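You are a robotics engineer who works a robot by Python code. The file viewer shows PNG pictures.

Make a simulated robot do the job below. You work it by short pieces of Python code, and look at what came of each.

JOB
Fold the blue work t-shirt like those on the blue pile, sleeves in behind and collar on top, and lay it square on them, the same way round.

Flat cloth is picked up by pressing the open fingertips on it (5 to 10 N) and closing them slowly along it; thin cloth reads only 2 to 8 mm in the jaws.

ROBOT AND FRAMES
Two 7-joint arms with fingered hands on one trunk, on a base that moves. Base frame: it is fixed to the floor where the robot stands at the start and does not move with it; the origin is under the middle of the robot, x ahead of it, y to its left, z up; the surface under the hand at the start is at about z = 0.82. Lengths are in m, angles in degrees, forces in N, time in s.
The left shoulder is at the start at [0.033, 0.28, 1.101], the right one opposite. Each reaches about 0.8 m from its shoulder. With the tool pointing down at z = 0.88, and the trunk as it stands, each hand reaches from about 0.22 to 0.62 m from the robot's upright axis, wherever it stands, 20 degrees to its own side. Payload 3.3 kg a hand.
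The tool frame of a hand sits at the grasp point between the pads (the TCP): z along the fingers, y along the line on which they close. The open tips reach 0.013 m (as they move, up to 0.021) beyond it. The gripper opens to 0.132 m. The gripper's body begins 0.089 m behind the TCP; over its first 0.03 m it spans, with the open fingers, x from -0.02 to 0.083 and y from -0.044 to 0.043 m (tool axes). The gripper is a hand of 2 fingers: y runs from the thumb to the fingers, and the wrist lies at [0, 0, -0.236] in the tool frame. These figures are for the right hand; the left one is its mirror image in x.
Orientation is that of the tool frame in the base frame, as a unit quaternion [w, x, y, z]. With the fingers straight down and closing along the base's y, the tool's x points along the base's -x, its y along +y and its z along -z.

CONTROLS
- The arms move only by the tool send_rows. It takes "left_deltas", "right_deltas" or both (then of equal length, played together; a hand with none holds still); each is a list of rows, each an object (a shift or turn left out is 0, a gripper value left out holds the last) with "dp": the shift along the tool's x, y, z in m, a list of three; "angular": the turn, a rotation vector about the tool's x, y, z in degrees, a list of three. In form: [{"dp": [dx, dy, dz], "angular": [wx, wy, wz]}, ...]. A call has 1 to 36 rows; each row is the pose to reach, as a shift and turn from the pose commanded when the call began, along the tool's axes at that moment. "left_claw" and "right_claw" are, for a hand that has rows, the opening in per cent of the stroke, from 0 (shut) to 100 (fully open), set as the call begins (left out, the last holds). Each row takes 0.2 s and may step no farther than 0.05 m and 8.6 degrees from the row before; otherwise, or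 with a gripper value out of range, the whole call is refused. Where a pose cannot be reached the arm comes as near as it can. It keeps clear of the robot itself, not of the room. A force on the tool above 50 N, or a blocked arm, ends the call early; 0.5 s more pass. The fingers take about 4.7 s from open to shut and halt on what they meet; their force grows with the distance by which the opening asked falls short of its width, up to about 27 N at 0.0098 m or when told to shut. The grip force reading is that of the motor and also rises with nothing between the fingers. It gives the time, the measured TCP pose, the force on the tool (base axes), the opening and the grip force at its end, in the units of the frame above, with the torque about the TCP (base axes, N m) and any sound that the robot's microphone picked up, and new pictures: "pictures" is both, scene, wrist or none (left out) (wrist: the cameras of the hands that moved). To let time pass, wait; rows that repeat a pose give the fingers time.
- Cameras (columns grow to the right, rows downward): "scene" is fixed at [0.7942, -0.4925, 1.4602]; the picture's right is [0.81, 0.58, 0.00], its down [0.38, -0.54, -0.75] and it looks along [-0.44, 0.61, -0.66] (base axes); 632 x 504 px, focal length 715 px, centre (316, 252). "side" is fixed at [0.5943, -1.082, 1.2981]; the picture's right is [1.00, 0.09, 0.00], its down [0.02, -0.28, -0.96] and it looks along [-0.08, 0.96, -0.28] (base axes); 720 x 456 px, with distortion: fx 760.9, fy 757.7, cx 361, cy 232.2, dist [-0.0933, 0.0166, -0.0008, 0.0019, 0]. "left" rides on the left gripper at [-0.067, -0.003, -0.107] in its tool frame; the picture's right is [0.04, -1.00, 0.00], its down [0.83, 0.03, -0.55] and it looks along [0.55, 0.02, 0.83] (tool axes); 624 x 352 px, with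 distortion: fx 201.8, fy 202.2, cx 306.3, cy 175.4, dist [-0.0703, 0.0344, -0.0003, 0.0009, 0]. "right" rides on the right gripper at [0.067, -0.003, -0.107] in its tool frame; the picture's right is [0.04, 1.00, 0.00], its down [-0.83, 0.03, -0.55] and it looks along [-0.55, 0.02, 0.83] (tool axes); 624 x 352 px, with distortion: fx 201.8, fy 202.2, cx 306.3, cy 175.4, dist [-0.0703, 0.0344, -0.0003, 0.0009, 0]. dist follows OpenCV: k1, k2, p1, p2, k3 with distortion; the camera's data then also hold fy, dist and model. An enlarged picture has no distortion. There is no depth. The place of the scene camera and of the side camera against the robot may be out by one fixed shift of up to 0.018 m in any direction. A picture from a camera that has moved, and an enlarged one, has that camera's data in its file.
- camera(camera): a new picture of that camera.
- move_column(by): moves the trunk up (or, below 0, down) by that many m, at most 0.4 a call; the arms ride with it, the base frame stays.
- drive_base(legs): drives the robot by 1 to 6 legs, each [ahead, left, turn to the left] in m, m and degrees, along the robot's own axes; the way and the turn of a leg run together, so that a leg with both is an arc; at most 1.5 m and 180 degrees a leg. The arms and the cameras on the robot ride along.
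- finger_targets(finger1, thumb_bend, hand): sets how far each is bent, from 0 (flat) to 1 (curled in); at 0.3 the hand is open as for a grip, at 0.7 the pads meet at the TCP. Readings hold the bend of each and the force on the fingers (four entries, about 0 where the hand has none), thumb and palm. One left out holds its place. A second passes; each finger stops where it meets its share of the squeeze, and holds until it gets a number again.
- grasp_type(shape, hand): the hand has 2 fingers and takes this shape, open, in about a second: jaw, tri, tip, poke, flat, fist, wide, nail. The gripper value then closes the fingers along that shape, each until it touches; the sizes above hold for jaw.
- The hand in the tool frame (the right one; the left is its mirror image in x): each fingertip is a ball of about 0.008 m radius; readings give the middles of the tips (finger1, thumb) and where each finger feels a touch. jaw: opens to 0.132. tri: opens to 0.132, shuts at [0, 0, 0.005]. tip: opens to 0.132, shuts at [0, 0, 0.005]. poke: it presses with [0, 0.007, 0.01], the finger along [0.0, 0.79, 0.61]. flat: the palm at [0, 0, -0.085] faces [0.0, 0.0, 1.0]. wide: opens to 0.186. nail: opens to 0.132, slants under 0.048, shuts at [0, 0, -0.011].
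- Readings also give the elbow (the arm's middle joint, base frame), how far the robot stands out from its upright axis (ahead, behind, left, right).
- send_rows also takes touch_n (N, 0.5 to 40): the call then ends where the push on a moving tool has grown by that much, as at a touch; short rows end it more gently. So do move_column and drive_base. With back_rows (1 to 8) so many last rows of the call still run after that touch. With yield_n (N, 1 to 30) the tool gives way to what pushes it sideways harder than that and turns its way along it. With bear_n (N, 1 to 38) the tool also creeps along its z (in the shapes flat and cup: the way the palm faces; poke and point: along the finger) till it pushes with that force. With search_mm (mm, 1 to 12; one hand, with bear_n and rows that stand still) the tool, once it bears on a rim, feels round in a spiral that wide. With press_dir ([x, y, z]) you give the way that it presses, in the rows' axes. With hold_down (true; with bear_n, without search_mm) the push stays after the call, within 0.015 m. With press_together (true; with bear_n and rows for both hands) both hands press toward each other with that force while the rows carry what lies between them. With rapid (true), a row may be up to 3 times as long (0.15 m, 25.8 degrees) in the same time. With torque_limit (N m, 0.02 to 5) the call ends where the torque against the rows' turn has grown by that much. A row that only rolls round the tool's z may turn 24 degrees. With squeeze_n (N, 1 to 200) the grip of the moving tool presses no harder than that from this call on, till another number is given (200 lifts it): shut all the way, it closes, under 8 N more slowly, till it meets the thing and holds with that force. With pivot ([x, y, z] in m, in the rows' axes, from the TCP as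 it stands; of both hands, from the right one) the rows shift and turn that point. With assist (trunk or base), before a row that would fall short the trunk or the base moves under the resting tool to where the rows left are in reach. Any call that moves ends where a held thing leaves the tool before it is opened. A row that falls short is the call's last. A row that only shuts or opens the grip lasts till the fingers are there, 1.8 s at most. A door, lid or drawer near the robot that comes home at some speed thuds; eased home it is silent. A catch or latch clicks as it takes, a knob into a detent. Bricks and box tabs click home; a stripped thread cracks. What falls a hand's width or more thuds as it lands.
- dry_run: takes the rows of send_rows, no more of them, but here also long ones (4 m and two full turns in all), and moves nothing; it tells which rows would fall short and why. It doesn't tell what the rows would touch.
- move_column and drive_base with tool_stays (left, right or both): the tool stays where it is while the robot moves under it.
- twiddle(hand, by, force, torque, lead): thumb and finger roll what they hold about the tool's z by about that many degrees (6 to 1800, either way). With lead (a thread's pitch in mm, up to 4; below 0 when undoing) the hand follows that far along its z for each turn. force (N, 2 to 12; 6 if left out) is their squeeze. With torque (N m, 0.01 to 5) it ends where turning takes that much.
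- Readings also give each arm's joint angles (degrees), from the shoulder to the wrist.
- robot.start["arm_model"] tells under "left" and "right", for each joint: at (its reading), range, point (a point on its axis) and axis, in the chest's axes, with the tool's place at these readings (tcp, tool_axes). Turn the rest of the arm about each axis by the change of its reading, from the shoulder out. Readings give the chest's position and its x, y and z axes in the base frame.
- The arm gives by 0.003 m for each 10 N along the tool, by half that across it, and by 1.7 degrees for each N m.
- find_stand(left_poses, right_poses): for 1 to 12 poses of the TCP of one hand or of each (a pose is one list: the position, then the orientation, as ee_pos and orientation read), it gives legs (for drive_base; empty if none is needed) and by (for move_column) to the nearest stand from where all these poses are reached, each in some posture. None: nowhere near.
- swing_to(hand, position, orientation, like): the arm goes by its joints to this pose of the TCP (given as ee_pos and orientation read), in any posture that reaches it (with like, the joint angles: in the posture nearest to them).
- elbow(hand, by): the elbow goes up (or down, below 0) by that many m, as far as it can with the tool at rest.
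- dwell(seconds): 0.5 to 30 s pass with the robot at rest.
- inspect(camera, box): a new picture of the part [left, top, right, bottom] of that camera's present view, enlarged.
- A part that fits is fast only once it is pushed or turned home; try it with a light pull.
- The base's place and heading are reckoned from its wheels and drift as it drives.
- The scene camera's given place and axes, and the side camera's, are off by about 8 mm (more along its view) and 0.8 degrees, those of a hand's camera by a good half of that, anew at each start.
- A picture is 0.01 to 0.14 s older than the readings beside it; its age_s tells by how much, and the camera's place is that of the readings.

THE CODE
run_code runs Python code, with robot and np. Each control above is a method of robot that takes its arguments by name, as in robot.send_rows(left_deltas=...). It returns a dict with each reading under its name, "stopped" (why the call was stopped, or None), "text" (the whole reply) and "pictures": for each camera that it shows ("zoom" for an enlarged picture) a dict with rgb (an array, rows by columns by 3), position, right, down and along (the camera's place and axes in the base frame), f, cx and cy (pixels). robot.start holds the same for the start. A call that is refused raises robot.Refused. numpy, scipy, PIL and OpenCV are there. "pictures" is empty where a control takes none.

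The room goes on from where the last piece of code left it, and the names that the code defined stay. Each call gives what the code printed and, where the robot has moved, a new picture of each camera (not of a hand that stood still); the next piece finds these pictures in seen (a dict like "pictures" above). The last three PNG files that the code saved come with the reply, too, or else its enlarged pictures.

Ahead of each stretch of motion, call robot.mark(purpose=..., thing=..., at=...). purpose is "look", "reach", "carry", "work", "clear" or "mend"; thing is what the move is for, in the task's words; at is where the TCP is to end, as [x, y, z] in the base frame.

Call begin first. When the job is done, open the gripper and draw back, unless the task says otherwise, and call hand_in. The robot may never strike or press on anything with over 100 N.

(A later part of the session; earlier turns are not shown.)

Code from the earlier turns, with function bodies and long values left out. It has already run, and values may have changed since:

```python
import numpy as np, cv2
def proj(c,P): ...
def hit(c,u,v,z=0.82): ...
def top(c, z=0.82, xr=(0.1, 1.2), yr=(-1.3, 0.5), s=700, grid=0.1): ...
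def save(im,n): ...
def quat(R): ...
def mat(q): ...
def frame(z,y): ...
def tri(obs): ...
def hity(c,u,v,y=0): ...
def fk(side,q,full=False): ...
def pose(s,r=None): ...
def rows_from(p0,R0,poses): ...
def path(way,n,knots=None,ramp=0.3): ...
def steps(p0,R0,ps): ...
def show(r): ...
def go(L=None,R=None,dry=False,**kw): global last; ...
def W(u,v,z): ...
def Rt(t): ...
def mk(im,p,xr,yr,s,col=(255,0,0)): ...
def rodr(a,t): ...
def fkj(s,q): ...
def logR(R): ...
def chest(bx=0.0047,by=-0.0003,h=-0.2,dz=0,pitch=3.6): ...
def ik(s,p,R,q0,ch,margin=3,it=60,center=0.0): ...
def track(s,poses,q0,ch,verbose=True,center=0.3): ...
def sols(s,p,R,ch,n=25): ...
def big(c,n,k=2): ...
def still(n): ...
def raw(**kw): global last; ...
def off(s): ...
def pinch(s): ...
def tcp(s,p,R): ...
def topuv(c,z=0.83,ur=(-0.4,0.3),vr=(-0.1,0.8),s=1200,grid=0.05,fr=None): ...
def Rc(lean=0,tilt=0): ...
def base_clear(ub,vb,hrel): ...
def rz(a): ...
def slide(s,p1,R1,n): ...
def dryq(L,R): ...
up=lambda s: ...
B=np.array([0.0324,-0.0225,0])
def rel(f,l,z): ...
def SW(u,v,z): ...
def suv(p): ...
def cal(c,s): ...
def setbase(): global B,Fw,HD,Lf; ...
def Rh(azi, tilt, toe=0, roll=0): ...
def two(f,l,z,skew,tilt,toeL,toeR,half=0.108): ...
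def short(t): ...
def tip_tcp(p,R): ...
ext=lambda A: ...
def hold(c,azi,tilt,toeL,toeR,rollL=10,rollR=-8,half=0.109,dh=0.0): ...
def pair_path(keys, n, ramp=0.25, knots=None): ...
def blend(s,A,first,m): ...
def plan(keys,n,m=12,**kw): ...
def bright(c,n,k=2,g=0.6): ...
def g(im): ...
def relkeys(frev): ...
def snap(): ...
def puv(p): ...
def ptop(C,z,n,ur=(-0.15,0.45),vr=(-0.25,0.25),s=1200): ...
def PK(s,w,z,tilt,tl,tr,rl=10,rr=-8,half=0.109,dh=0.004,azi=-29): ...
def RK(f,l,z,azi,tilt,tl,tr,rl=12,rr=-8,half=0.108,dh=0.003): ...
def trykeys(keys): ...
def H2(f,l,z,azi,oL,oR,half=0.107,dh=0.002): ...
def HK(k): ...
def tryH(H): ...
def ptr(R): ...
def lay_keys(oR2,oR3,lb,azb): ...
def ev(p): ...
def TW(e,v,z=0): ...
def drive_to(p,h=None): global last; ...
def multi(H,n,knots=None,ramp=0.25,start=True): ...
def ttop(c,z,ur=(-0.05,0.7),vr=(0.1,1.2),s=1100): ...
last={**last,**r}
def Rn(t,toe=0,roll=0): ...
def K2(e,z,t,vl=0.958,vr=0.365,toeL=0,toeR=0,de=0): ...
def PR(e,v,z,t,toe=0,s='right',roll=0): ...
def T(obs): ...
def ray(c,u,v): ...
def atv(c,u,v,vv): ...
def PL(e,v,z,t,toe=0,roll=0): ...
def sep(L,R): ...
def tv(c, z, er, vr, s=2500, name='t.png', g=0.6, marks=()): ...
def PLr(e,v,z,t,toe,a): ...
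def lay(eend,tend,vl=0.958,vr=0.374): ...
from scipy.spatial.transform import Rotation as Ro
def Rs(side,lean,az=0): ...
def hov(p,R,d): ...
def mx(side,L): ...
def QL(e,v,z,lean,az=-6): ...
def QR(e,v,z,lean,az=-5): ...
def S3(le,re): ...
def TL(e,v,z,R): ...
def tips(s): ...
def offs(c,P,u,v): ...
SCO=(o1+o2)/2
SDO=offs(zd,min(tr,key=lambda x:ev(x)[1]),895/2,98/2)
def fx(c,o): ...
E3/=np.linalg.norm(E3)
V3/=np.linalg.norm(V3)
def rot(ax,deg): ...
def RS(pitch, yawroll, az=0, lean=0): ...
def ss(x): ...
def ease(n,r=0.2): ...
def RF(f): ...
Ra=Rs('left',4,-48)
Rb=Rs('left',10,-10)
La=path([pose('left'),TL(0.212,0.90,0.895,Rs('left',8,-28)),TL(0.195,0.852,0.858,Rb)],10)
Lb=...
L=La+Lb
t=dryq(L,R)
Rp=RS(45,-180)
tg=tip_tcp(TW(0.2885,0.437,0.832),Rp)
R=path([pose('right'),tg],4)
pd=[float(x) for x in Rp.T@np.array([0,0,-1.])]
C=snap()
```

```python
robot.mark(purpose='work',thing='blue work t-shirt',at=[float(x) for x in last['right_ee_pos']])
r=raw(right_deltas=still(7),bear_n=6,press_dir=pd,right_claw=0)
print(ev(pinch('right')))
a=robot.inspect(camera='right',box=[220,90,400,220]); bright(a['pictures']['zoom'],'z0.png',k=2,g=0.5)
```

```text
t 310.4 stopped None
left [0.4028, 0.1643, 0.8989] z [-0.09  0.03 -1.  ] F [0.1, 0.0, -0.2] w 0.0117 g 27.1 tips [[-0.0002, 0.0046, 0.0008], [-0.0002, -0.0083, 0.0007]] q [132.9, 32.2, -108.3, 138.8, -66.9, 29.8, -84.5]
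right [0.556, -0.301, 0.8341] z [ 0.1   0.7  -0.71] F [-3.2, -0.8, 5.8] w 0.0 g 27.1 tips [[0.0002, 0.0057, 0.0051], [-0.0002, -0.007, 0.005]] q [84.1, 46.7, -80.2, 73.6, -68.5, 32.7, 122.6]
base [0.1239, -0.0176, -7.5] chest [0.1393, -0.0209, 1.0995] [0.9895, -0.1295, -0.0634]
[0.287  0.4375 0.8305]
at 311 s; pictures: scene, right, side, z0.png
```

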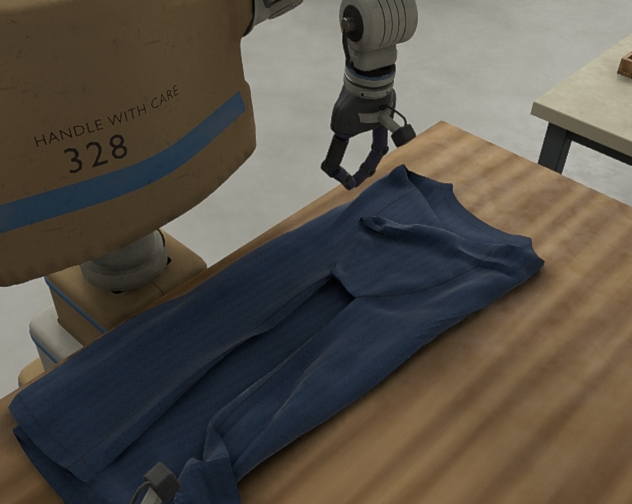

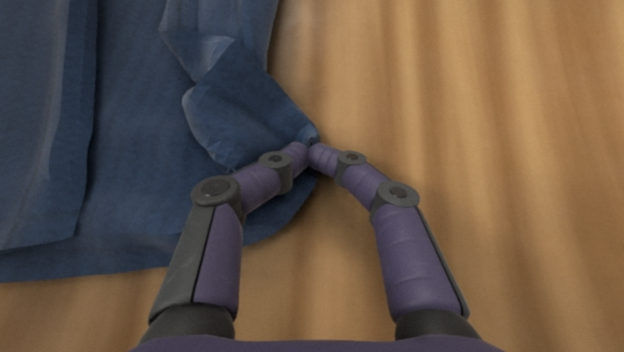

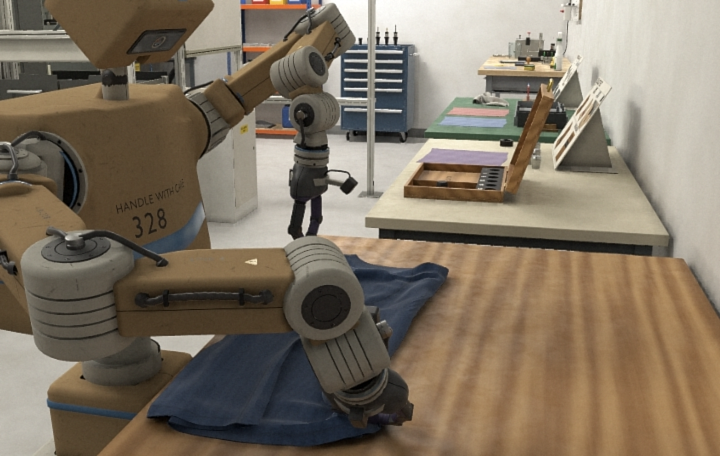

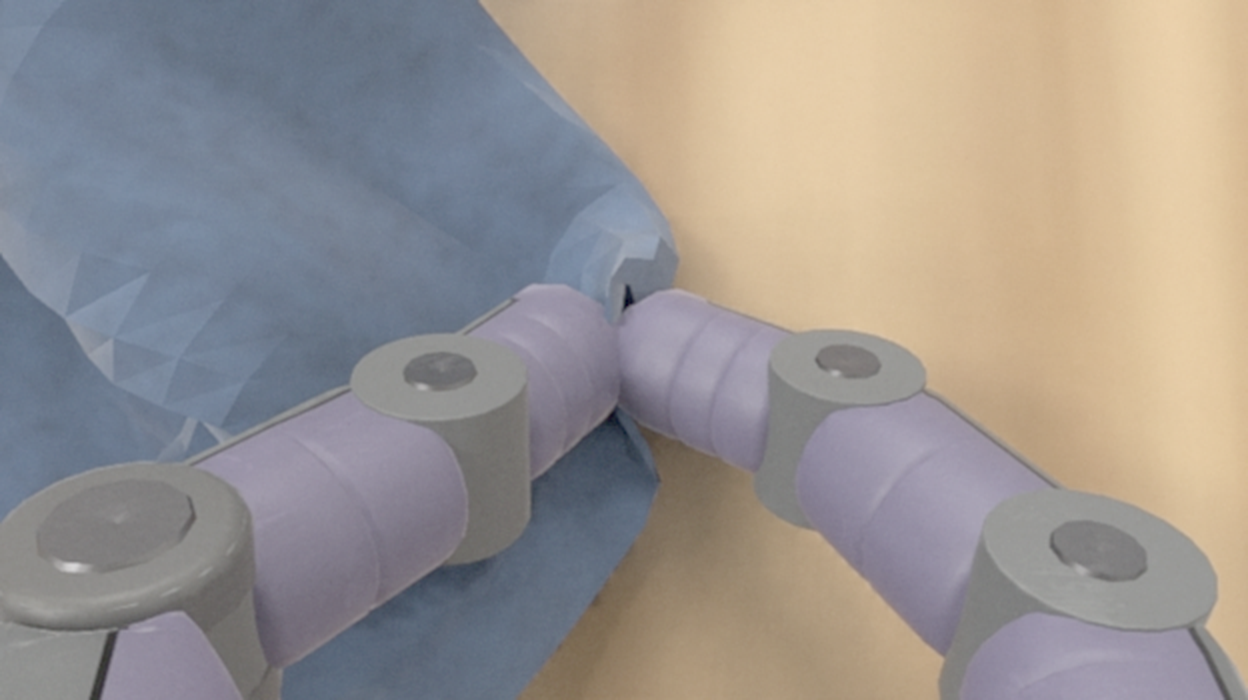

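```python
R=path([pose('right'),tcp('right',TW(0.289,0.432,0.852),Rp)],4)
r=go(None,R)
a=robot.inspect(camera='right',box=[150,20,420,260]); bright(a['pictures']['zoom'],'z0.png',k=2,g=0.5)
```

```text
t 314.0 stopped None
left [0.403, 0.164, 0.899] z [-0.09  0.03 -1.  ] F [0.2, 0.0, -0.1] w 0.0099 g 11.5 tips [[-0.0003, 0.0074, 0.0043], [0.0003, -0.011, 0.0017]] q [133.0, 32.3, -108.2, 139.0, -66.9, 29.9, -84.3]
right [0.5574, -0.3073, 0.8523] z [ 0.1   0.7  -0.71] F [-0.8, -0.4, -2.0] w 0.0 g 12.6 tips [[-0.0002, 0.0059, 0.0067], [0.0005, -0.0065, 0.005]] q [86.6, 47.2, -79.8, 73.5, -71.0, 33.5, 122.7]
base [0.1239, -0.0176, -7.5] chest [0.1401, -0.0213, 1.0995] [0.9895, -0.1295, -0.0643]
at 314 s; pictures: scene, right, side, z0.png
```

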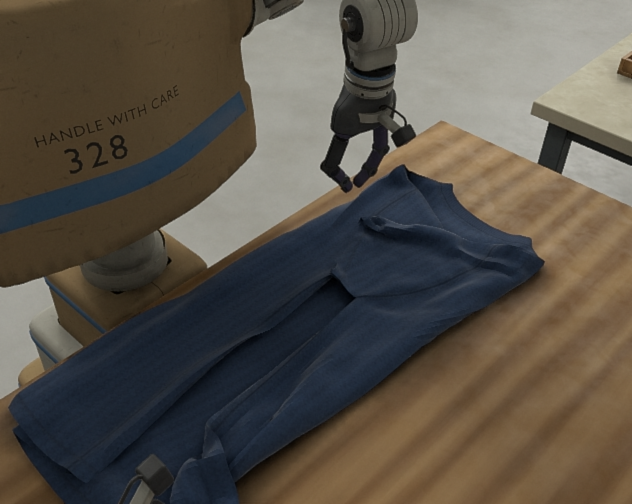

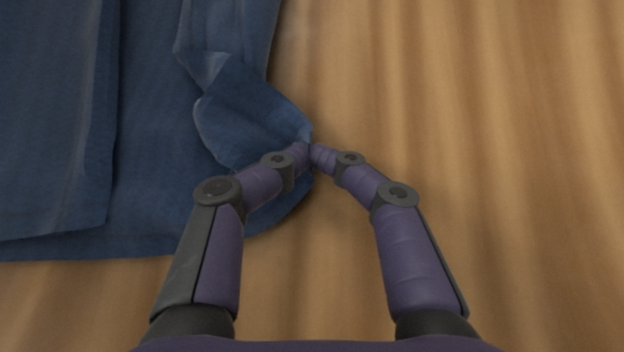

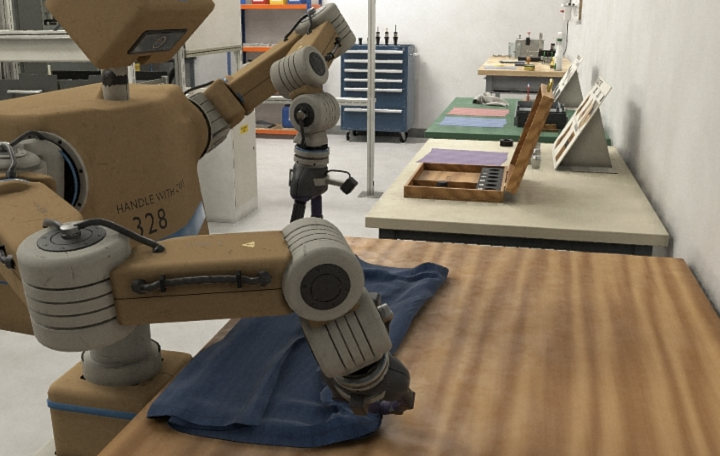

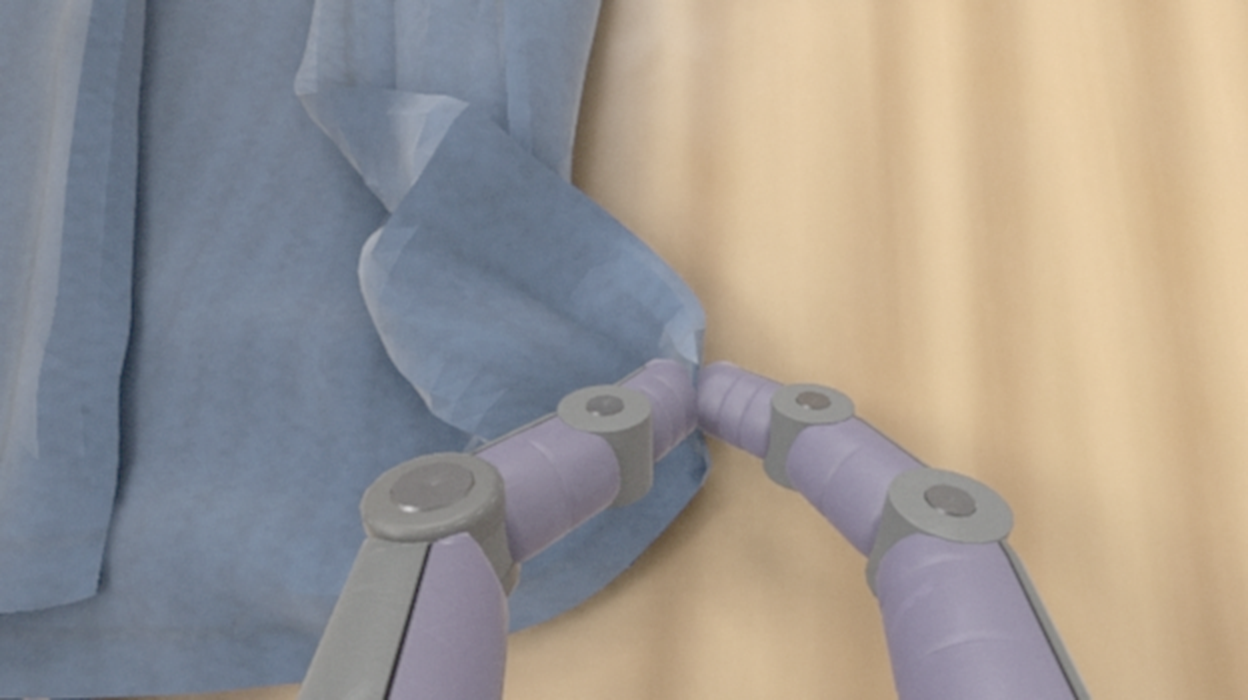

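```python
from scipy.interpolate import CubicSpline
P=np.array([[0.289,0.432,0.852],[0.277,0.402,0.884],[0.24,0.378,0.897],[0.203,0.372,0.88],[0.186,0.37,0.858]])
cs=CubicSpline(np.linspace(0,1,5),P,bc_type='natural')
R=[tcp('right',TW(*cs(f)),RS(45,-180+172*f)) for f in ease(24,0.1)]
t=dryq(None,R); print(t,mx('right',R))
L=[pose('left')]*24
if 'every' in t and mx('right',R)[1]<8.55:
    robot.mark(purpose='work',thing='blue work t-shirt',at=[float(x) for x in R[-1][0]])
    r=go(L,R,left_claw=25)
    a=robot.inspect(camera='side',box=[230,345,410,456]); bright(a['pictures']['zoom'],'z1.png',k=2,g=0.5)
```

```text
every row is in reach [0.009 7.659]
t 321.5 stopped None
left [0.4029, 0.1637, 0.8989] z [-0.09  0.03 -1.  ] F [0.2, 0.0, -0.2] w 0.0347 g 0.1 tips [[-0.0002, 0.025, 0.0048], [-0.0004, -0.0246, 0.0042]] q [132.9, 32.3, -108.3, 138.8, -66.9, 29.8, -84.5]
right [0.445, -0.3543, 0.8616] z [ 0.1   0.7  -0.71] F [-0.7, -0.2, -1.7] w 0.0 g 12.2 tips [[-0.0002, 0.0059, 0.0067], [-0.0003, -0.0048, 0.0051]] q [99.4, 73.1, -99.1, 104.2, -58.2, 37.6, -40.7]
base [0.1239, -0.0176, -7.5] chest [0.1394, -0.0217, 1.0995] [0.9895, -0.1295, -0.0637]
at 322 s; pictures: scene, right, left, side, z1.png
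```

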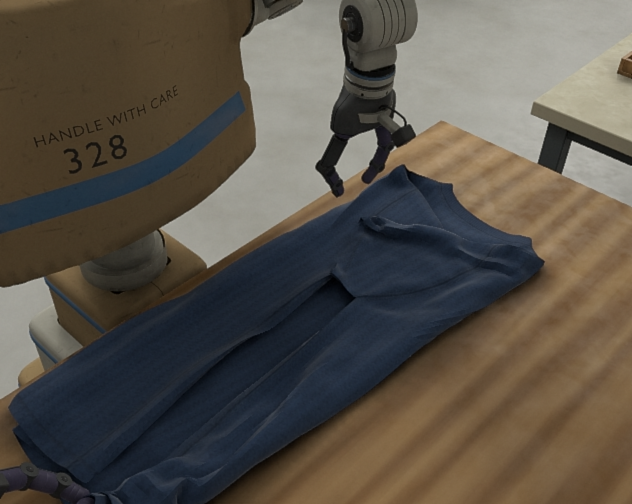

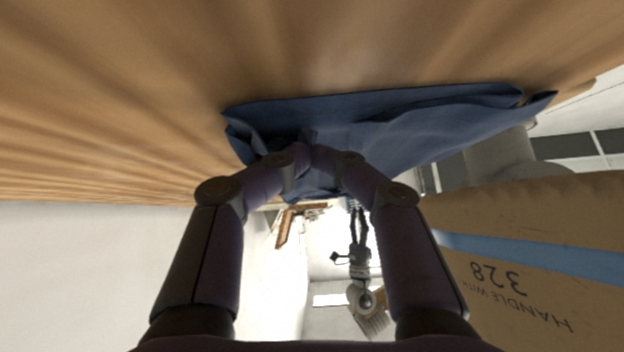

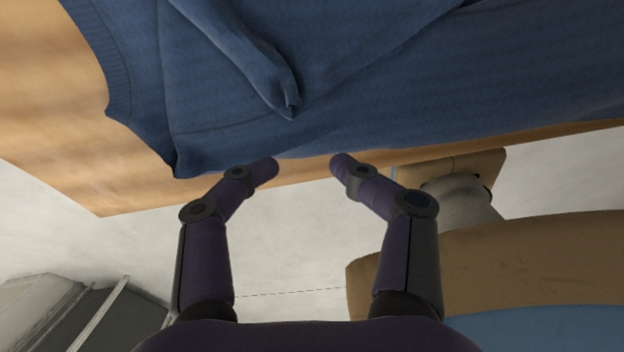

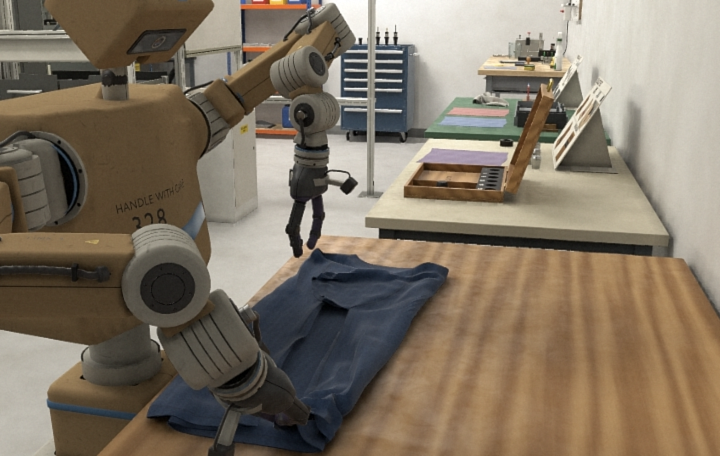

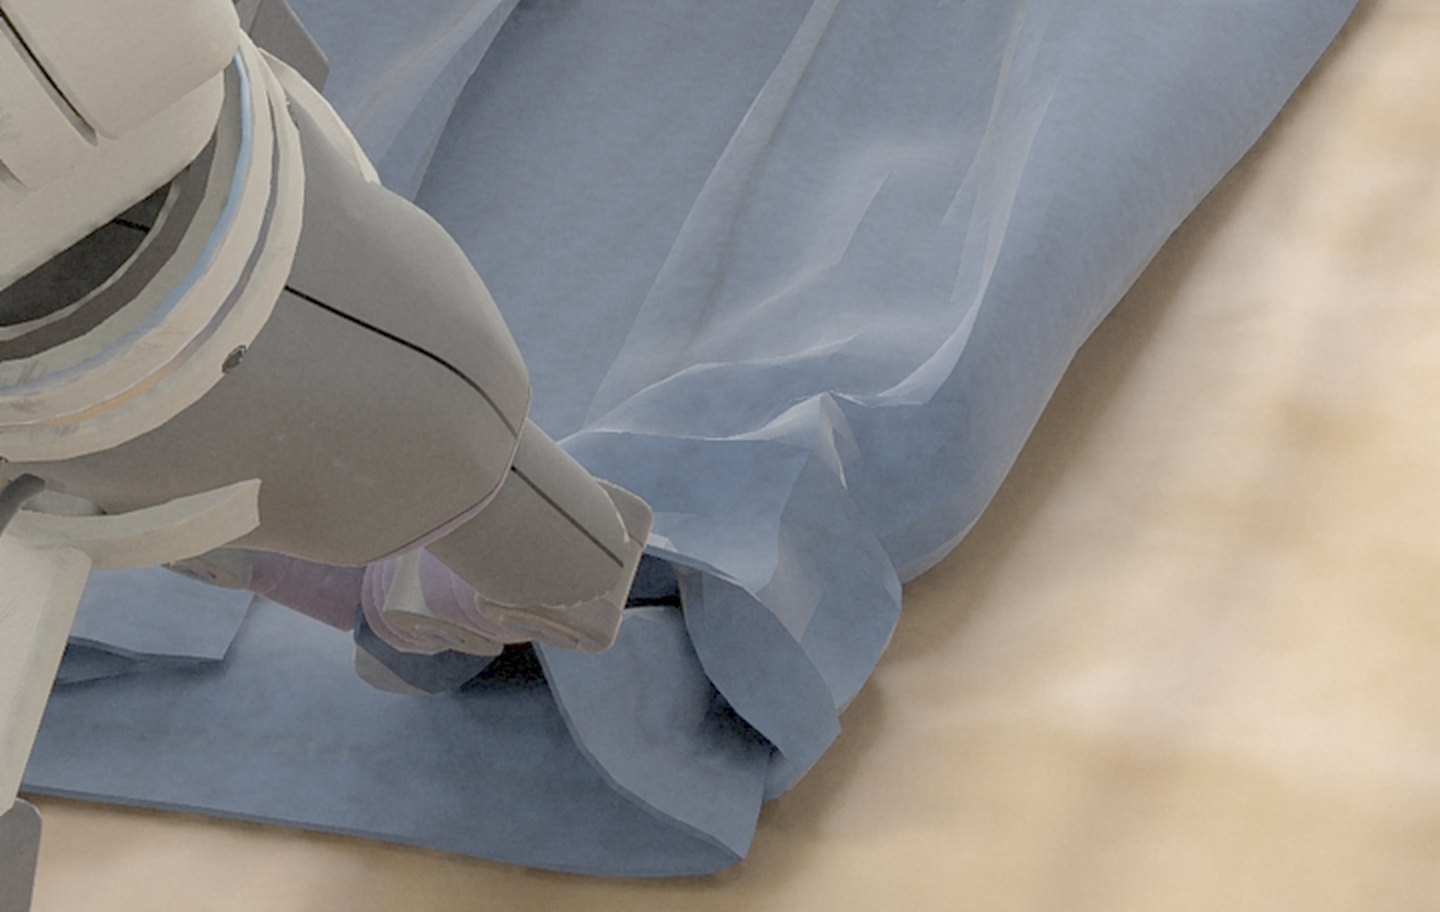

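```python
H0=np.degrees(np.arctan2(E3[1],E3[0])); print(H0)
def RC(lean=0,az=0,toe=0):
    # closing along v'; lean: fingers to +e; toe: fingers to +v'
    return rz(az)@rot(E3,toe)@rot(V3,-lean)@rz(90)@Rn(0)
def toNow(S,ps):
    eb,vb,h=S; Bs=TW(eb,vb,0); Q=rz(HD-(H0+h))
    return (B+Q@(ps[0]-Bs),Q@ps[1])
def fl(S,p):
    eb,vb,h=S; d=rz(-(H0+h))@(p-TW(eb,vb,0)); return np.round(d,3)
def lerp(a,b,n):
    rv=Ro.from_matrix(a[1].T@b[1]).as_rotvec()
    return [(a[0]+(b[0]-a[0])*k/n,a[1]@Ro.from_rotvec(rv*k/n).as_matrix()) for k in range(1,n+1)]
def chain(start,keys,n=4):
    out=[];a=start
    for b_ in keys: out+=lerp(a,b_,n); a=b_
    return out
setbase()
aw=pose('left'); bw=pose('right')
for S in [(-0.27,0.85,12),(-0.27,0.88,8),(-0.25,0.82,18),(-0.29,0.86,12),(-0.23,0.80,22)]:
    kl=[TL(0.067,0.99,0.93,RC(0,-6)),TL(0.067,0.99,0.831,RC(0,-6)),TL(0.06,0.94,0.93,RC(0,-6,-8)),TL(0.055,0.87,1.035,RC(0,-5,-20))]
    kr=[TL(0.28,0.955,0.93,RC(12,-6)),TL(0.28,0.955,0.831,RC(12,-6)),TL(0.275,0.91,0.93,RC(12,-6)),TL(0.27,0.845,1.035,RC(15,-5))]
    print(S,fl(S,kl[1][0]),fl(S,kr[1][0]),fl(S,kl[3][0]))
    midL=(rel(0.33,0.15,0.95),Rn(0)); midR=(rel(0.48,-0.22,0.95),rz(45)@Rn(0))
    L=chain(aw,[midL]+[toNow(S,k) for k in kl],3); R=chain(bw,[midR]+[toNow(S,k) for k in kr],3)
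    # left turns 180 deg in all: test in two parts by its own start
    print('   ',dryq(L,R))
```

```text
-8.105793581956034
(-0.27, 0.85, 12) [0.359 0.067 0.836] [ 0.559 -0.011  0.836] [ 0.323 -0.046  1.04 ]
    right hand would fall short: row 5, 6, 7, 8, 9, 10, 11, 12, 13, 14, 15 (row 5: the arm would meet the robot's body; short by 0.037 m and 5.0 degrees; another posture of t
(-0.27, 0.88, 8) [0.349 0.062 0.836] [ 0.554 -0.002  0.836] [ 0.321 -0.053  1.04 ]
    right hand would fall short: row 5, 6, 7, 8, 9, 10, 11, 12, 13, 14, 15 (row 5: the arm would meet the robot's body; short by 0.037 m and 6.0 degrees; the last pose is in 
(-0.25, 0.82, 18) [0.354 0.064 0.836] [ 0.545 -0.035  0.836] [ 0.306 -0.045  1.04 ]
    right hand would fall short: row 5, 6, 7, 8, 9, 10, 11, 12, 13 (row 5: the arm would meet the robot's body; short by 0.018 m and 2.0 degrees; another posture of the arm r
(-0.29, 0.86, 12) [0.376 0.053 0.836] [ 0.576 -0.025  0.836] [ 0.34 -0.06  1.04]
    right hand would fall short: row 5, 6, 7, 8, 9, 10, 11, 12, 13, 14, 15 (row 5: the arm would meet the robot's body; short by 0.039 m and 5.0 degrees; another posture of t
(-0.23, 0.8, 22) [0.347 0.065 0.836] [ 0.53  -0.047  0.836] [ 0.291 -0.04   1.04 ]
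    right hand would fall short: row 5, 6, 7, 8, 9, 10, 11, 12 (row 5: the arm would meet the robot's body; short by 0.005 m and 1.0 degrees; another posture of the arm reach
at 325 s; pictures: scene, side
```

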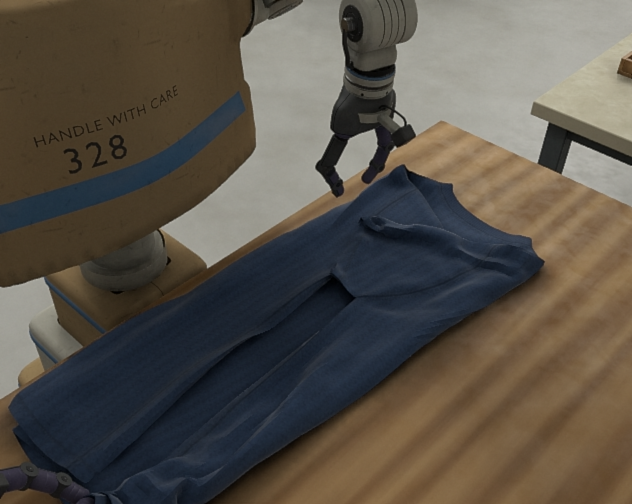

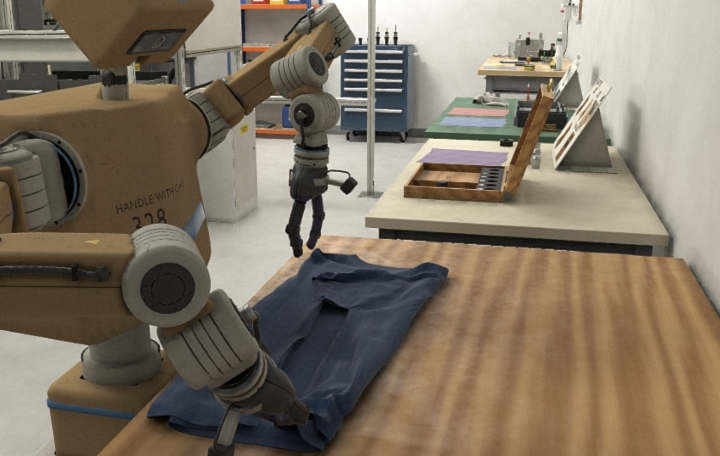

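```python
def testA(S,ln=0,lf=15,x=0.12,toeL=-25,h=1.035):
    kl=[TL(0.067,0.99,0.93,RC(ln,-6)),TL(0.067,0.99,0.831,RC(ln,-6)),TL(0.063,0.99-0.4*x,0.93,RC(ln,-6,toeL*0.4)),TL(0.058,0.99-x,h,RC(ln,-5,toeL))]
    kr=[TL(0.28,0.955,0.93,RC(lf,-6)),TL(0.28,0.955,0.831,RC(lf,-6)),TL(0.276,0.955-0.38*x,0.93,RC(lf,-6)),TL(0.272,0.965-x,h,RC(lf+3,-5,toeL*0.3))]
    midL=(rel(0.33,0.15,0.95),Rn(0)); midR=(rel(0.48,-0.22,0.95),rz(45)@Rn(0))
    L=chain(aw,[midL]+[toNow(S,k) for k in kl],3); R=chain(bw,[midR]+[toNow(S,k) for k in kr],3)
    t=dryq(L,R)
    print(S,ln,lf,fl(S,kl[1][0])[:2],fl(S,kr[1][0])[:2],fl(S,kl[3][0])[:2],'\n    ',t[:260])
for S in [(-0.27,0.90,12),(-0.25,0.86,18),(-0.23,0.83,22),(-0.25,0.90,14),(-0.22,0.80,28)]:
    testA(S)
```

```text
(-0.27, 0.9, 12) 0 15 [0.348 0.018] [ 0.548 -0.06 ] [ 0.315 -0.096] 
     right hand would fall short: row 6, 7, 8, 9, 10 (row 6: the arm would meet the robot's body; short by 0.051 m and 9.0 degrees; another posture of the arm reaches the last
(-0.25, 0.86, 18) 0 15 [0.342 0.026] [ 0.532 -0.073] [ 0.297 -0.084] 
     right hand would fall short: row 6, 7, 8, 9 (row 6: the arm would meet the robot's body; short by 0.033 m and 6.0 degrees; another posture of the arm reaches the last pos
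(-0.23, 0.83, 22) 0 15 [0.335 0.037] [ 0.519 -0.075] [ 0.283 -0.069] 
     right hand would fall short: row 6, 7, 8 (row 6: the arm would meet the robot's body; short by 0.025 m and 4.0 degrees; another posture of the arm reaches the last pose; 
(-0.25, 0.9, 14) 0 15 [0.329 0.011] [ 0.526 -0.074] [ 0.292 -0.102] 
     right hand would fall short: row 6, 7 (row 6: the arm would meet the robot's body; short by 0.017 m and 3.0 degrees; another posture of the arm reaches the last pose; wit
(-0.22, 0.8, 28) 0 15 [0.343 0.033] [ 0.513 -0.097] [ 0.279 -0.067] 
     right hand would fall short: row 6 (row 6: the arm would meet the robot's body; short by 0.007 m and 1.0 degrees; another posture of the arm reaches the last pose; with a
at 325 s; pictures: scene, side
```

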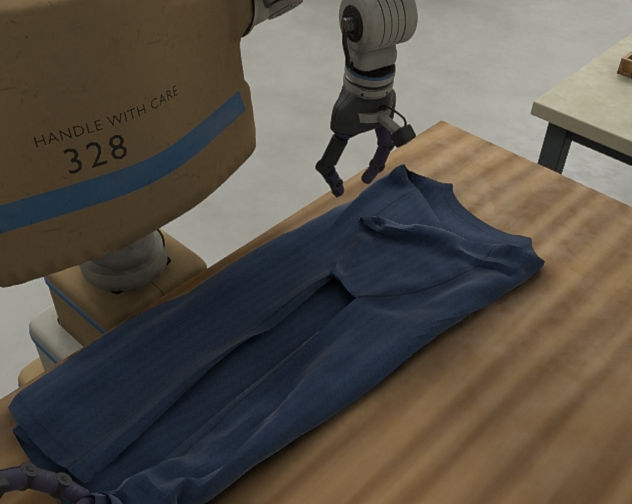

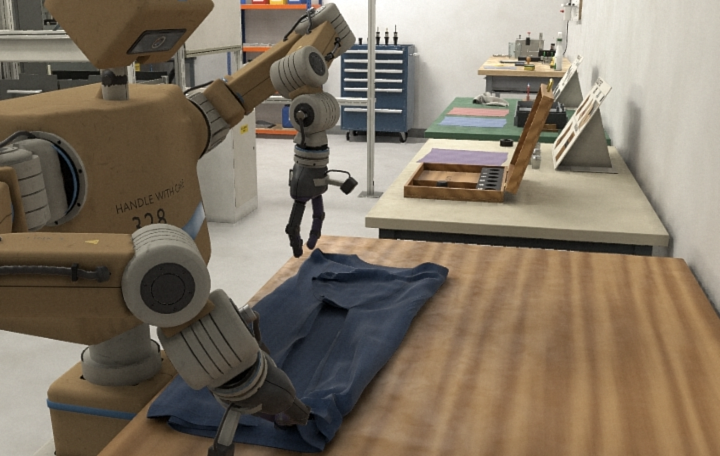

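```python
def testA(S,ln=0,lf=15,azr=-6,x=0.12,toeL=-25,h=1.035,pr=True):
    kl=[TL(0.067,0.99,0.90,RC(ln,-6)),TL(0.067,0.99,0.831,RC(ln,-6)),TL(0.063,0.99-0.4*x,0.93,RC(ln,-6,toeL*0.4)),TL(0.058,0.99-x,h,RC(ln,-5,toeL))]
    kr=[TL(0.28,0.95,0.90,RC(lf,azr,10)),TL(0.28,0.955,0.831,RC(lf,azr)),TL(0.276,0.955-0.38*x,0.93,RC(lf,azr,5)),TL(0.272,0.965-x,h,RC(lf+3,-5,0))]
    midL=(rel(0.33,0.15,0.95),Rn(0)); midR=(rel(0.48,-0.22,0.95),rz(45)@Rn(0))
    L=chain(aw,[midL]+[toNow(S,k) for k in kl],3); R=chain(bw,[midR]+[toNow(S,k) for k in kr],3)
    t=dryq(L,R)
    print(S,ln,lf,azr,fl(S,kl[1][0])[:2],fl(S,kr[1][0])[:2],fl(S,kl[3][0])[:2],'\n    ',t[:130])
for S,lf,azr in [((-0.25,0.90,14),15,-6),((-0.25,0.90,14),8,-6),((-0.25,0.90,14),22,-6),((-0.235,0.88,18),12,-6),((-0.22,0.85,22),10,-6),((-0.22,0.81,28),10,-6),((-0.245,0.92,12),12,-6)]:
    testA(S,0,lf,azr)
```

```text
(-0.25, 0.9, 14) 0 15 -6 [0.329 0.011] [ 0.526 -0.074] [ 0.292 -0.102] 
     every row is in reach
(-0.25, 0.9, 14) 0 8 -6 [0.329 0.011] [ 0.527 -0.075] [ 0.292 -0.102] 
     right hand would fall short: row 9 (row 9: the arm would meet the robot's body; short by 0.009 m and 1.0 degrees; another posture 
(-0.25, 0.9, 14) 0 22 -6 [0.329 0.011] [ 0.526 -0.074] [ 0.292 -0.102] 
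     every row is in reach
(-0.235, 0.88, 18) 0 12 -6 [0.321 0.011] [ 0.512 -0.087] [ 0.276 -0.098] 
     every row is in reach
(-0.22, 0.85, 22) 0 10 -6 [0.319 0.022] [ 0.502 -0.09 ] [ 0.266 -0.084] 
     every row is in reach
(-0.22, 0.81, 28) 0 10 -6 [0.338 0.024] [ 0.509 -0.106] [ 0.275 -0.076] 
     every row is in reach
(-0.245, 0.92, 12) 0 12 -6 [0.32  0.004] [ 0.52  -0.075] [ 0.287 -0.11 ] 
     every row is in reach
at 325 s; pictures: scene, side
```

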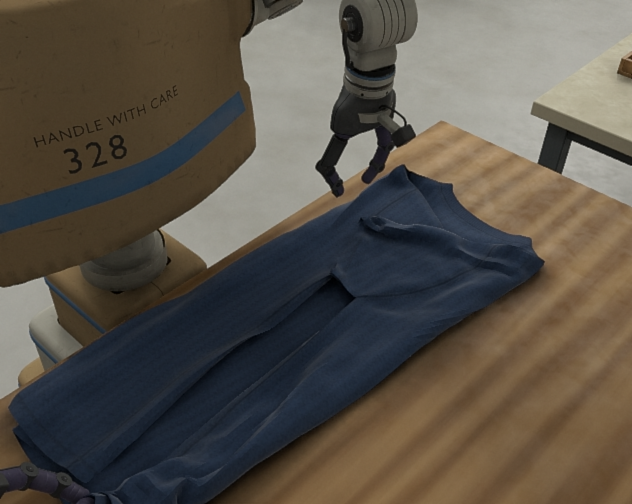

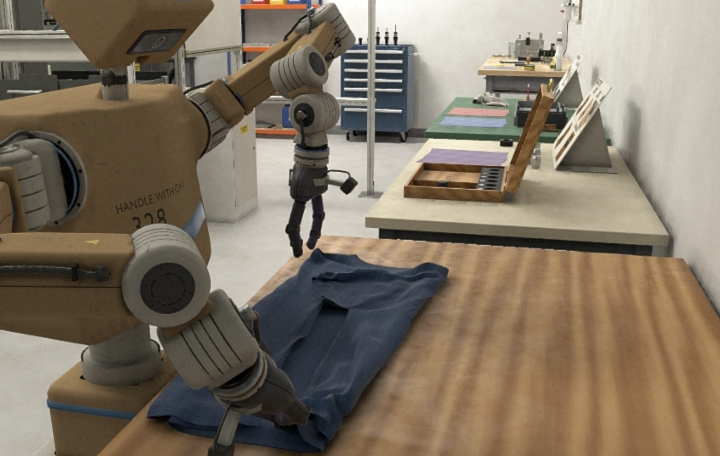

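```python
sd=fx(robot.camera(camera='side')['pictures']['side'],SDO); sc=fx(robot.camera(camera='scene')['pictures']['scene'],SCO)
for n,uv in [('front mid',(211,245)),('front low',(196,295)),('bottom',(100,345)),('bottom front',(160,325))]:
    print(n,[atv(sd,*uv,vv) for vv in (0.45,0.55,0.65,0.75)])
print('stripe end',T([(sd,203,212),(sc,243,102)]))
print('3 of 328',T([(sd,138,229),(sc,70,162)]))
for uv in [(256,150),(235,175),(100,260),(10,285)]:
    print(uv,[np.round(ev(hit(sc,*uv,z=zz)),3) for zz in (0.86,0.90)])
```

```text
front mid [array([0.081, 0.45 , 1.028]), array([0.035, 0.55 , 0.995]), array([-0.011,  0.65 ,  0.961]), array([-0.057,  0.75 ,  0.927])]
front low [array([0.057, 0.45 , 0.963]), array([0.008, 0.55 , 0.921]), array([-0.041,  0.65 ,  0.879]), array([-0.09 ,  0.75 ,  0.837])]
bottom [array([-0.083,  0.45 ,  0.881]), array([-0.15 ,  0.55 ,  0.829]), array([-0.217,  0.65 ,  0.776]), array([-0.284,  0.75 ,  0.724])]
bottom front [array([0.006, 0.45 , 0.919]), array([-0.05 ,  0.55 ,  0.871]), array([-0.106,  0.65 ,  0.823]), array([-0.161,  0.75 ,  0.775])]
stripe end (array([-0.115,  0.849,  0.954]), array([0.001, 0.001]))
3 of 328 (array([-0.084,  0.571,  1.005]), array([0.002, 0.002]))
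(256, 150) [array([-0.125,  0.874,  0.86 ]), array([-0.078,  0.835,  0.9  ])]
(235, 175) [array([-0.099,  0.81 ,  0.86 ]), array([-0.054,  0.774,  0.9  ])]
(100, 260) [array([-0.083,  0.574,  0.86 ]), array([-0.04 ,  0.554,  0.9  ])]
(10, 285) [array([-0.123,  0.474,  0.86 ]), array([-0.076,  0.461,  0.9  ])]
at 325 s; pictures: none, as the robot has not moved
```

```python
SA=(-0.225,0.855,22)
hl=toNow(SA,TL(0.067,0.985,0.915,RC(0,-6))); hr=toNow(SA,TL(0.28,0.94,0.915,RC(11,-6,13)))
b0=pose('right'); b1=tcp('right',TW(0.184,0.369,0.853),b0[1])
R=lerp(b0,b1,2)+[b1]*3+path([b1,(b1[0]+np.array([0,0,0.05])-b1[1][:,2]*0.02,b1[1]),(rel(0.46,-0.22,0.95),RS(25,35,-10,6)),hr],25,knots=[0,0.2,0.6,1],ramp=0.2)
a0=pose('left')
# left: -100 deg -> +62 deg about the vertical
rv=Ro.from_matrix(hl[1]@a0[1].T).as_rotvec(); print(np.degrees(rv))
L=[]
for f in ease(30,0.15):
    p=a0[0]+(hl[0]-a0[0])*f+np.array([0,0,0.03])*np.sin(np.pi*f)
    L.append((p,Ro.from_rotvec(rv*f).as_matrix()@a0[1]))
t=dryq(L,R); print(t,mx('left',L),mx('right',R))
if 'every' in t and mx('left',L)[1]<8.55 and mx('right',R)[1]<8.55:
    robot.mark(purpose='reach',thing='blue work t-shirt',at=[float(x) for x in L[-1][0]])
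    r=go(L,R,left_claw=32,right_claw=32)
    sc=fx(robot.camera(camera='scene')['pictures']['scene'],SCO); sd=fx(robot.camera(camera='side')['pictures']['side'],SDO); C=snap()
    tv(sc,0.83,(-0.05,0.42),(0.3,1.1),s=1500,name='t0.png'); tv(sd,0.828,(-0.05,0.42),(0.3,1.1),s=1500,name='t1.png')
    a=robot.inspect(camera='side',box=[130,335,390,456]); bright(a['pictures']['zoom'],'z1.png',k=2,g=0.5)
```

```text
[  6.92100736  -3.77148286 162.65580425]
every row is in reach [0.009 6.158] [0.021 5.298]
t 331.1 stopped None
left [0.4423, -0.0475, 0.9196] z [-0.01  0.   -1.  ] F [0.4, 0.1, 0.0] w 0.0435 g 0.1 tips [[0.0, 0.0291, 0.0056], [0.0002, -0.0299, 0.0045]] q [129.2, -6.7, -102.1, 96.2, -68.9, 33.7, 77.1]
right [0.6047, -0.1921, 0.9203] z [ 0.29  0.07 -0.96] F [0.4, 1.0, -0.5] w 0.0437 g 0.0 tips [[0.0008, 0.0295, 0.0054], [-0.0003, -0.0297, 0.0049]] q [121.4, 10.8, -108.6, 84.6, -68.9, 14.5, -74.6]
base [0.1239, -0.0176, -7.5] chest [0.1405, -0.0214, 1.0989] [0.9895, -0.1295, -0.0648]
at 331 s; pictures: scene, right, left, side, t0.png, t1.png, z1.png
```

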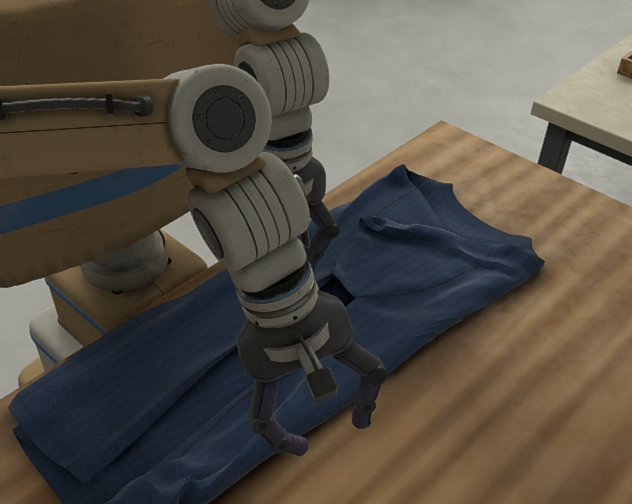

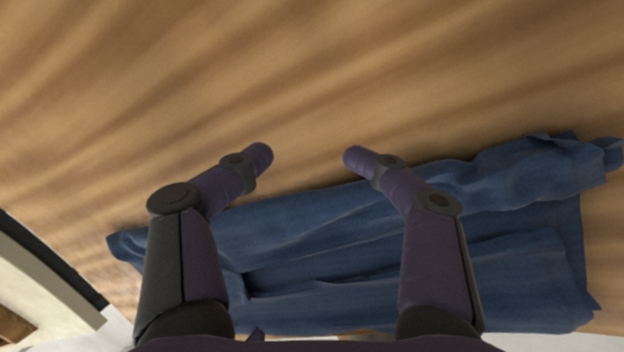

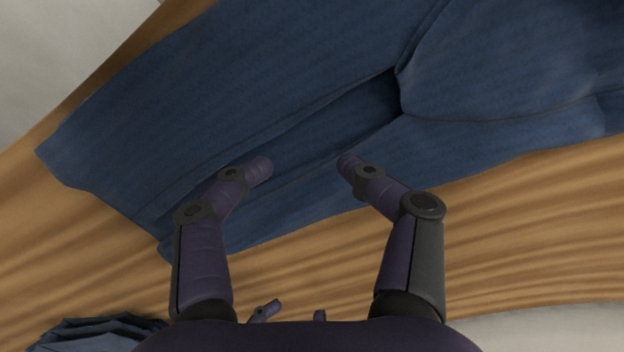

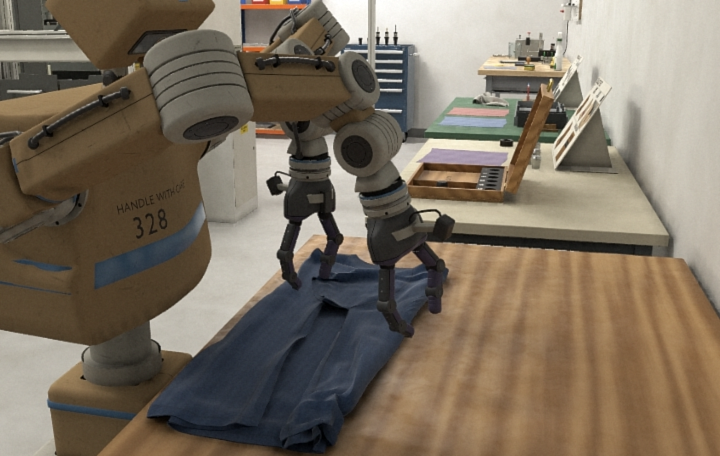

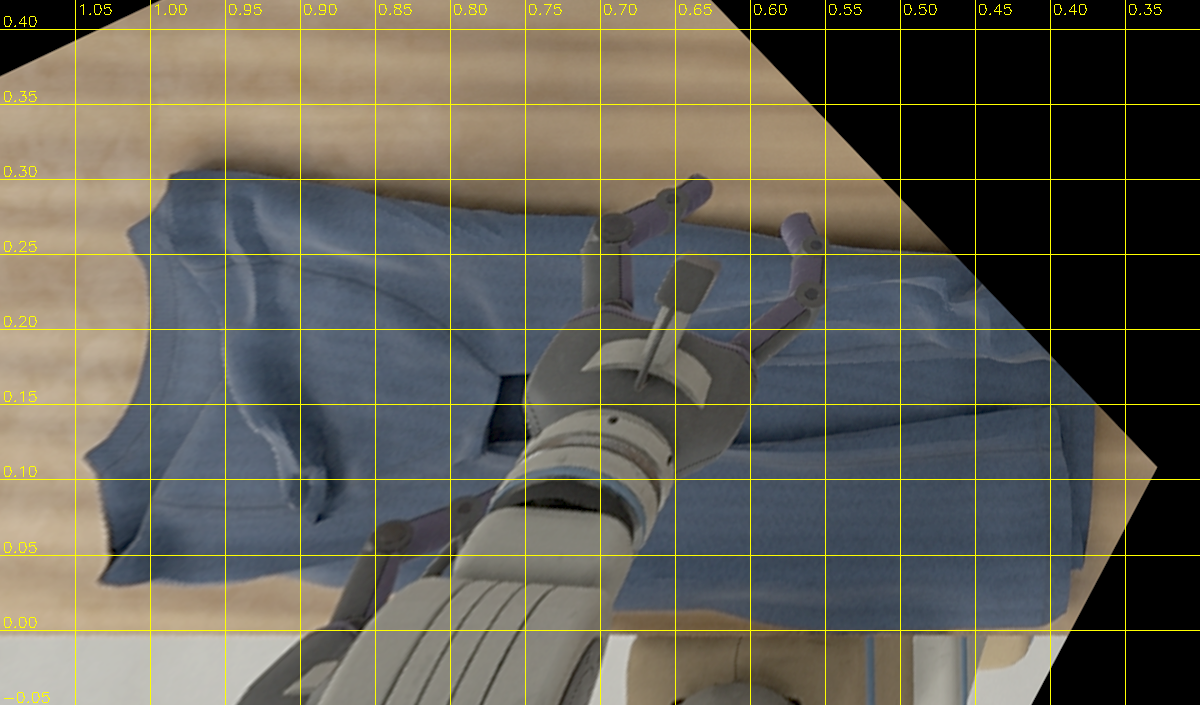

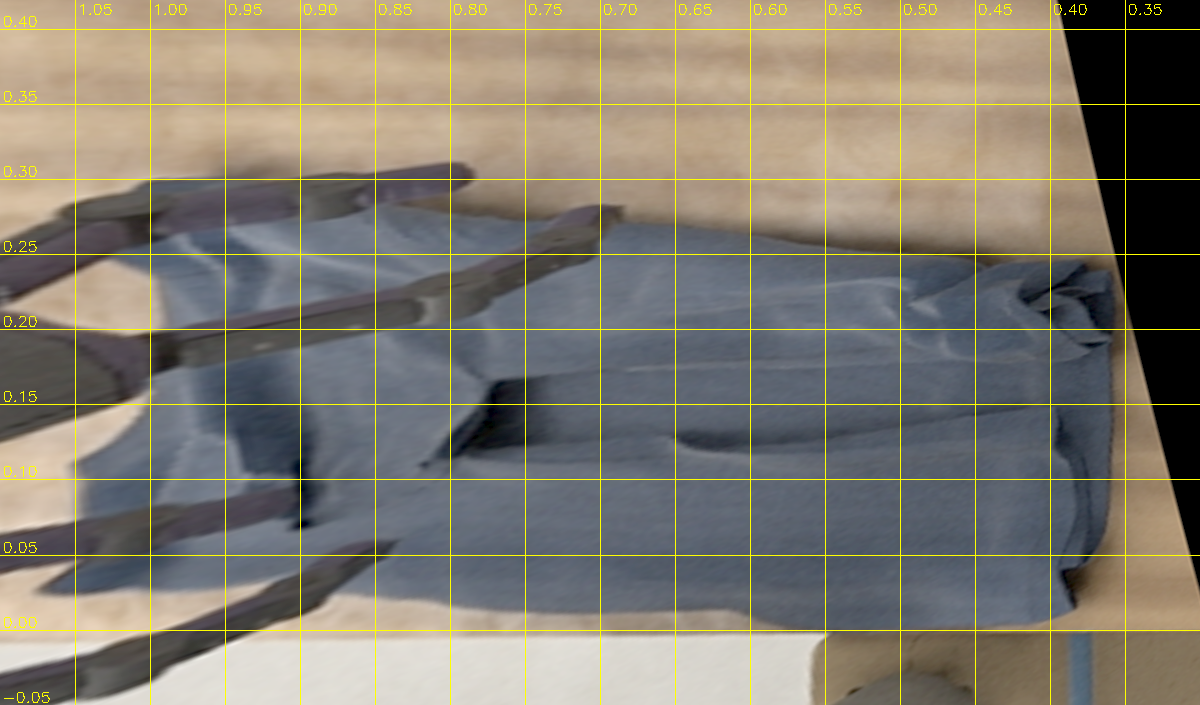

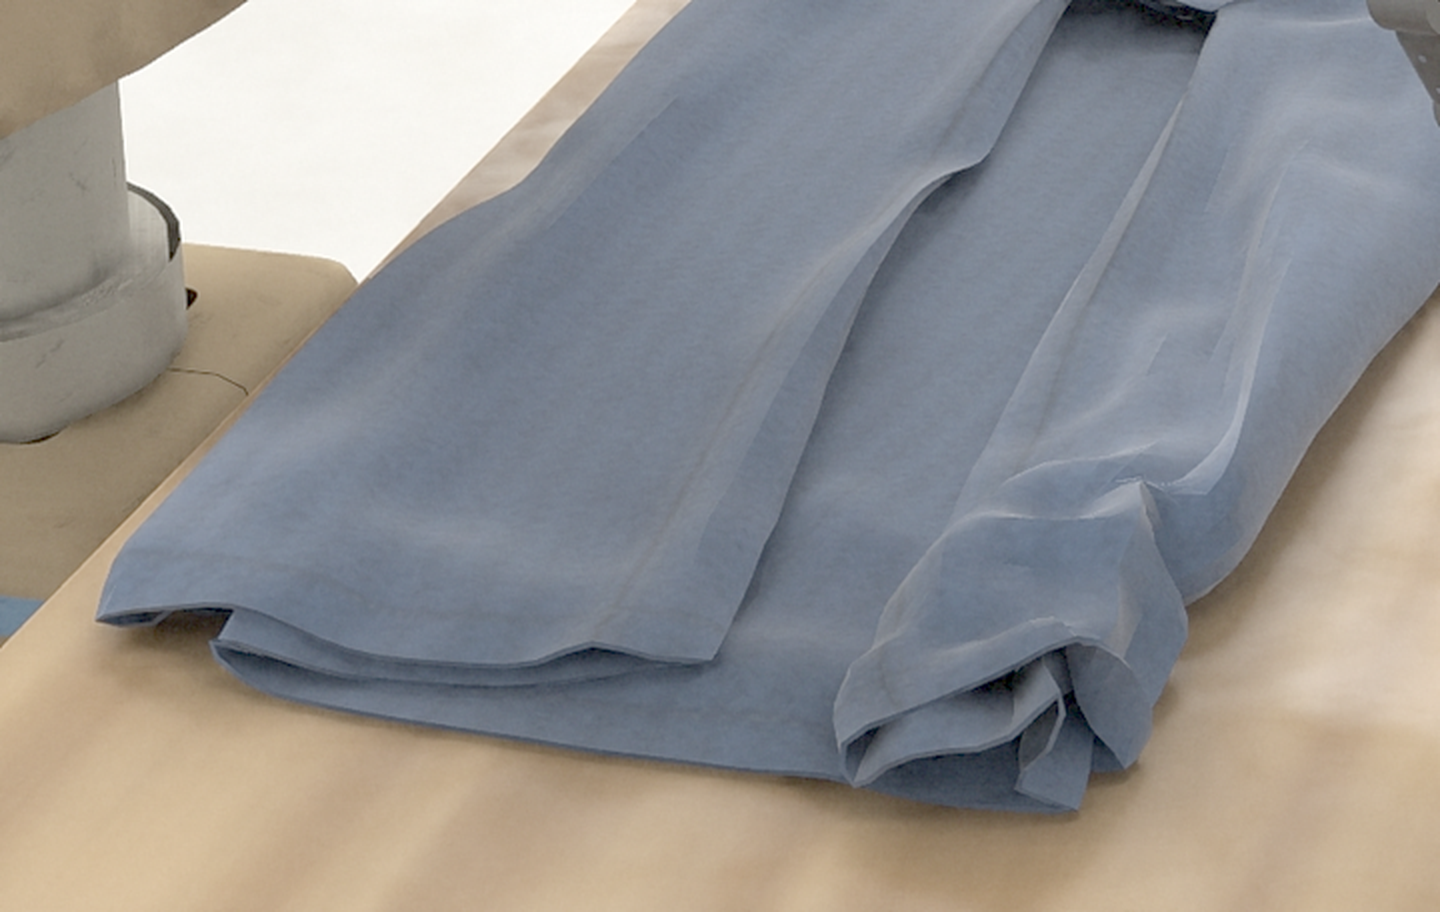

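```python
robot.mark(purpose='reach',thing='blue work t-shirt',at=[float(x) for x in TW(0.067,0.985,0.92)])
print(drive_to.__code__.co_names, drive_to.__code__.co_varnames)
r=drive_to(TW(SA[0],SA[1],0),H0+SA[2])
setbase(); print(ev(B),HD-H0)
print(ev(pinch('left')),ev(pinch('right')))
```

```text
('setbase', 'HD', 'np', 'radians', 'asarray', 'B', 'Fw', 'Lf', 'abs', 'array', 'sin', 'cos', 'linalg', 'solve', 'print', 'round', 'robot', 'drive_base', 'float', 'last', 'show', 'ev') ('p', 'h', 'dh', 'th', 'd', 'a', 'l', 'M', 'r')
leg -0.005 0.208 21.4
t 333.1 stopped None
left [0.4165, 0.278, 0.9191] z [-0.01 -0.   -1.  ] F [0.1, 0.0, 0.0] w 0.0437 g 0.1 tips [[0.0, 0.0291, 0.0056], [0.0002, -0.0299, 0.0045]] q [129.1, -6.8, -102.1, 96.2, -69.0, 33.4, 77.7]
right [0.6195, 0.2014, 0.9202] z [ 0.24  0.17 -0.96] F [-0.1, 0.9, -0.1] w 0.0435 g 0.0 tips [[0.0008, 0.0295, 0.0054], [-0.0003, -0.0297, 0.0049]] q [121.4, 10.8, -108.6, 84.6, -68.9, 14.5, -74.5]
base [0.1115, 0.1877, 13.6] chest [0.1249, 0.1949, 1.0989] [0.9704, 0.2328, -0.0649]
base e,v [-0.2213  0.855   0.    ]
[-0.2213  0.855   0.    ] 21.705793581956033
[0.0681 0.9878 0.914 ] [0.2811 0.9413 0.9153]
at 333 s; pictures: scene, right, left, side
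```

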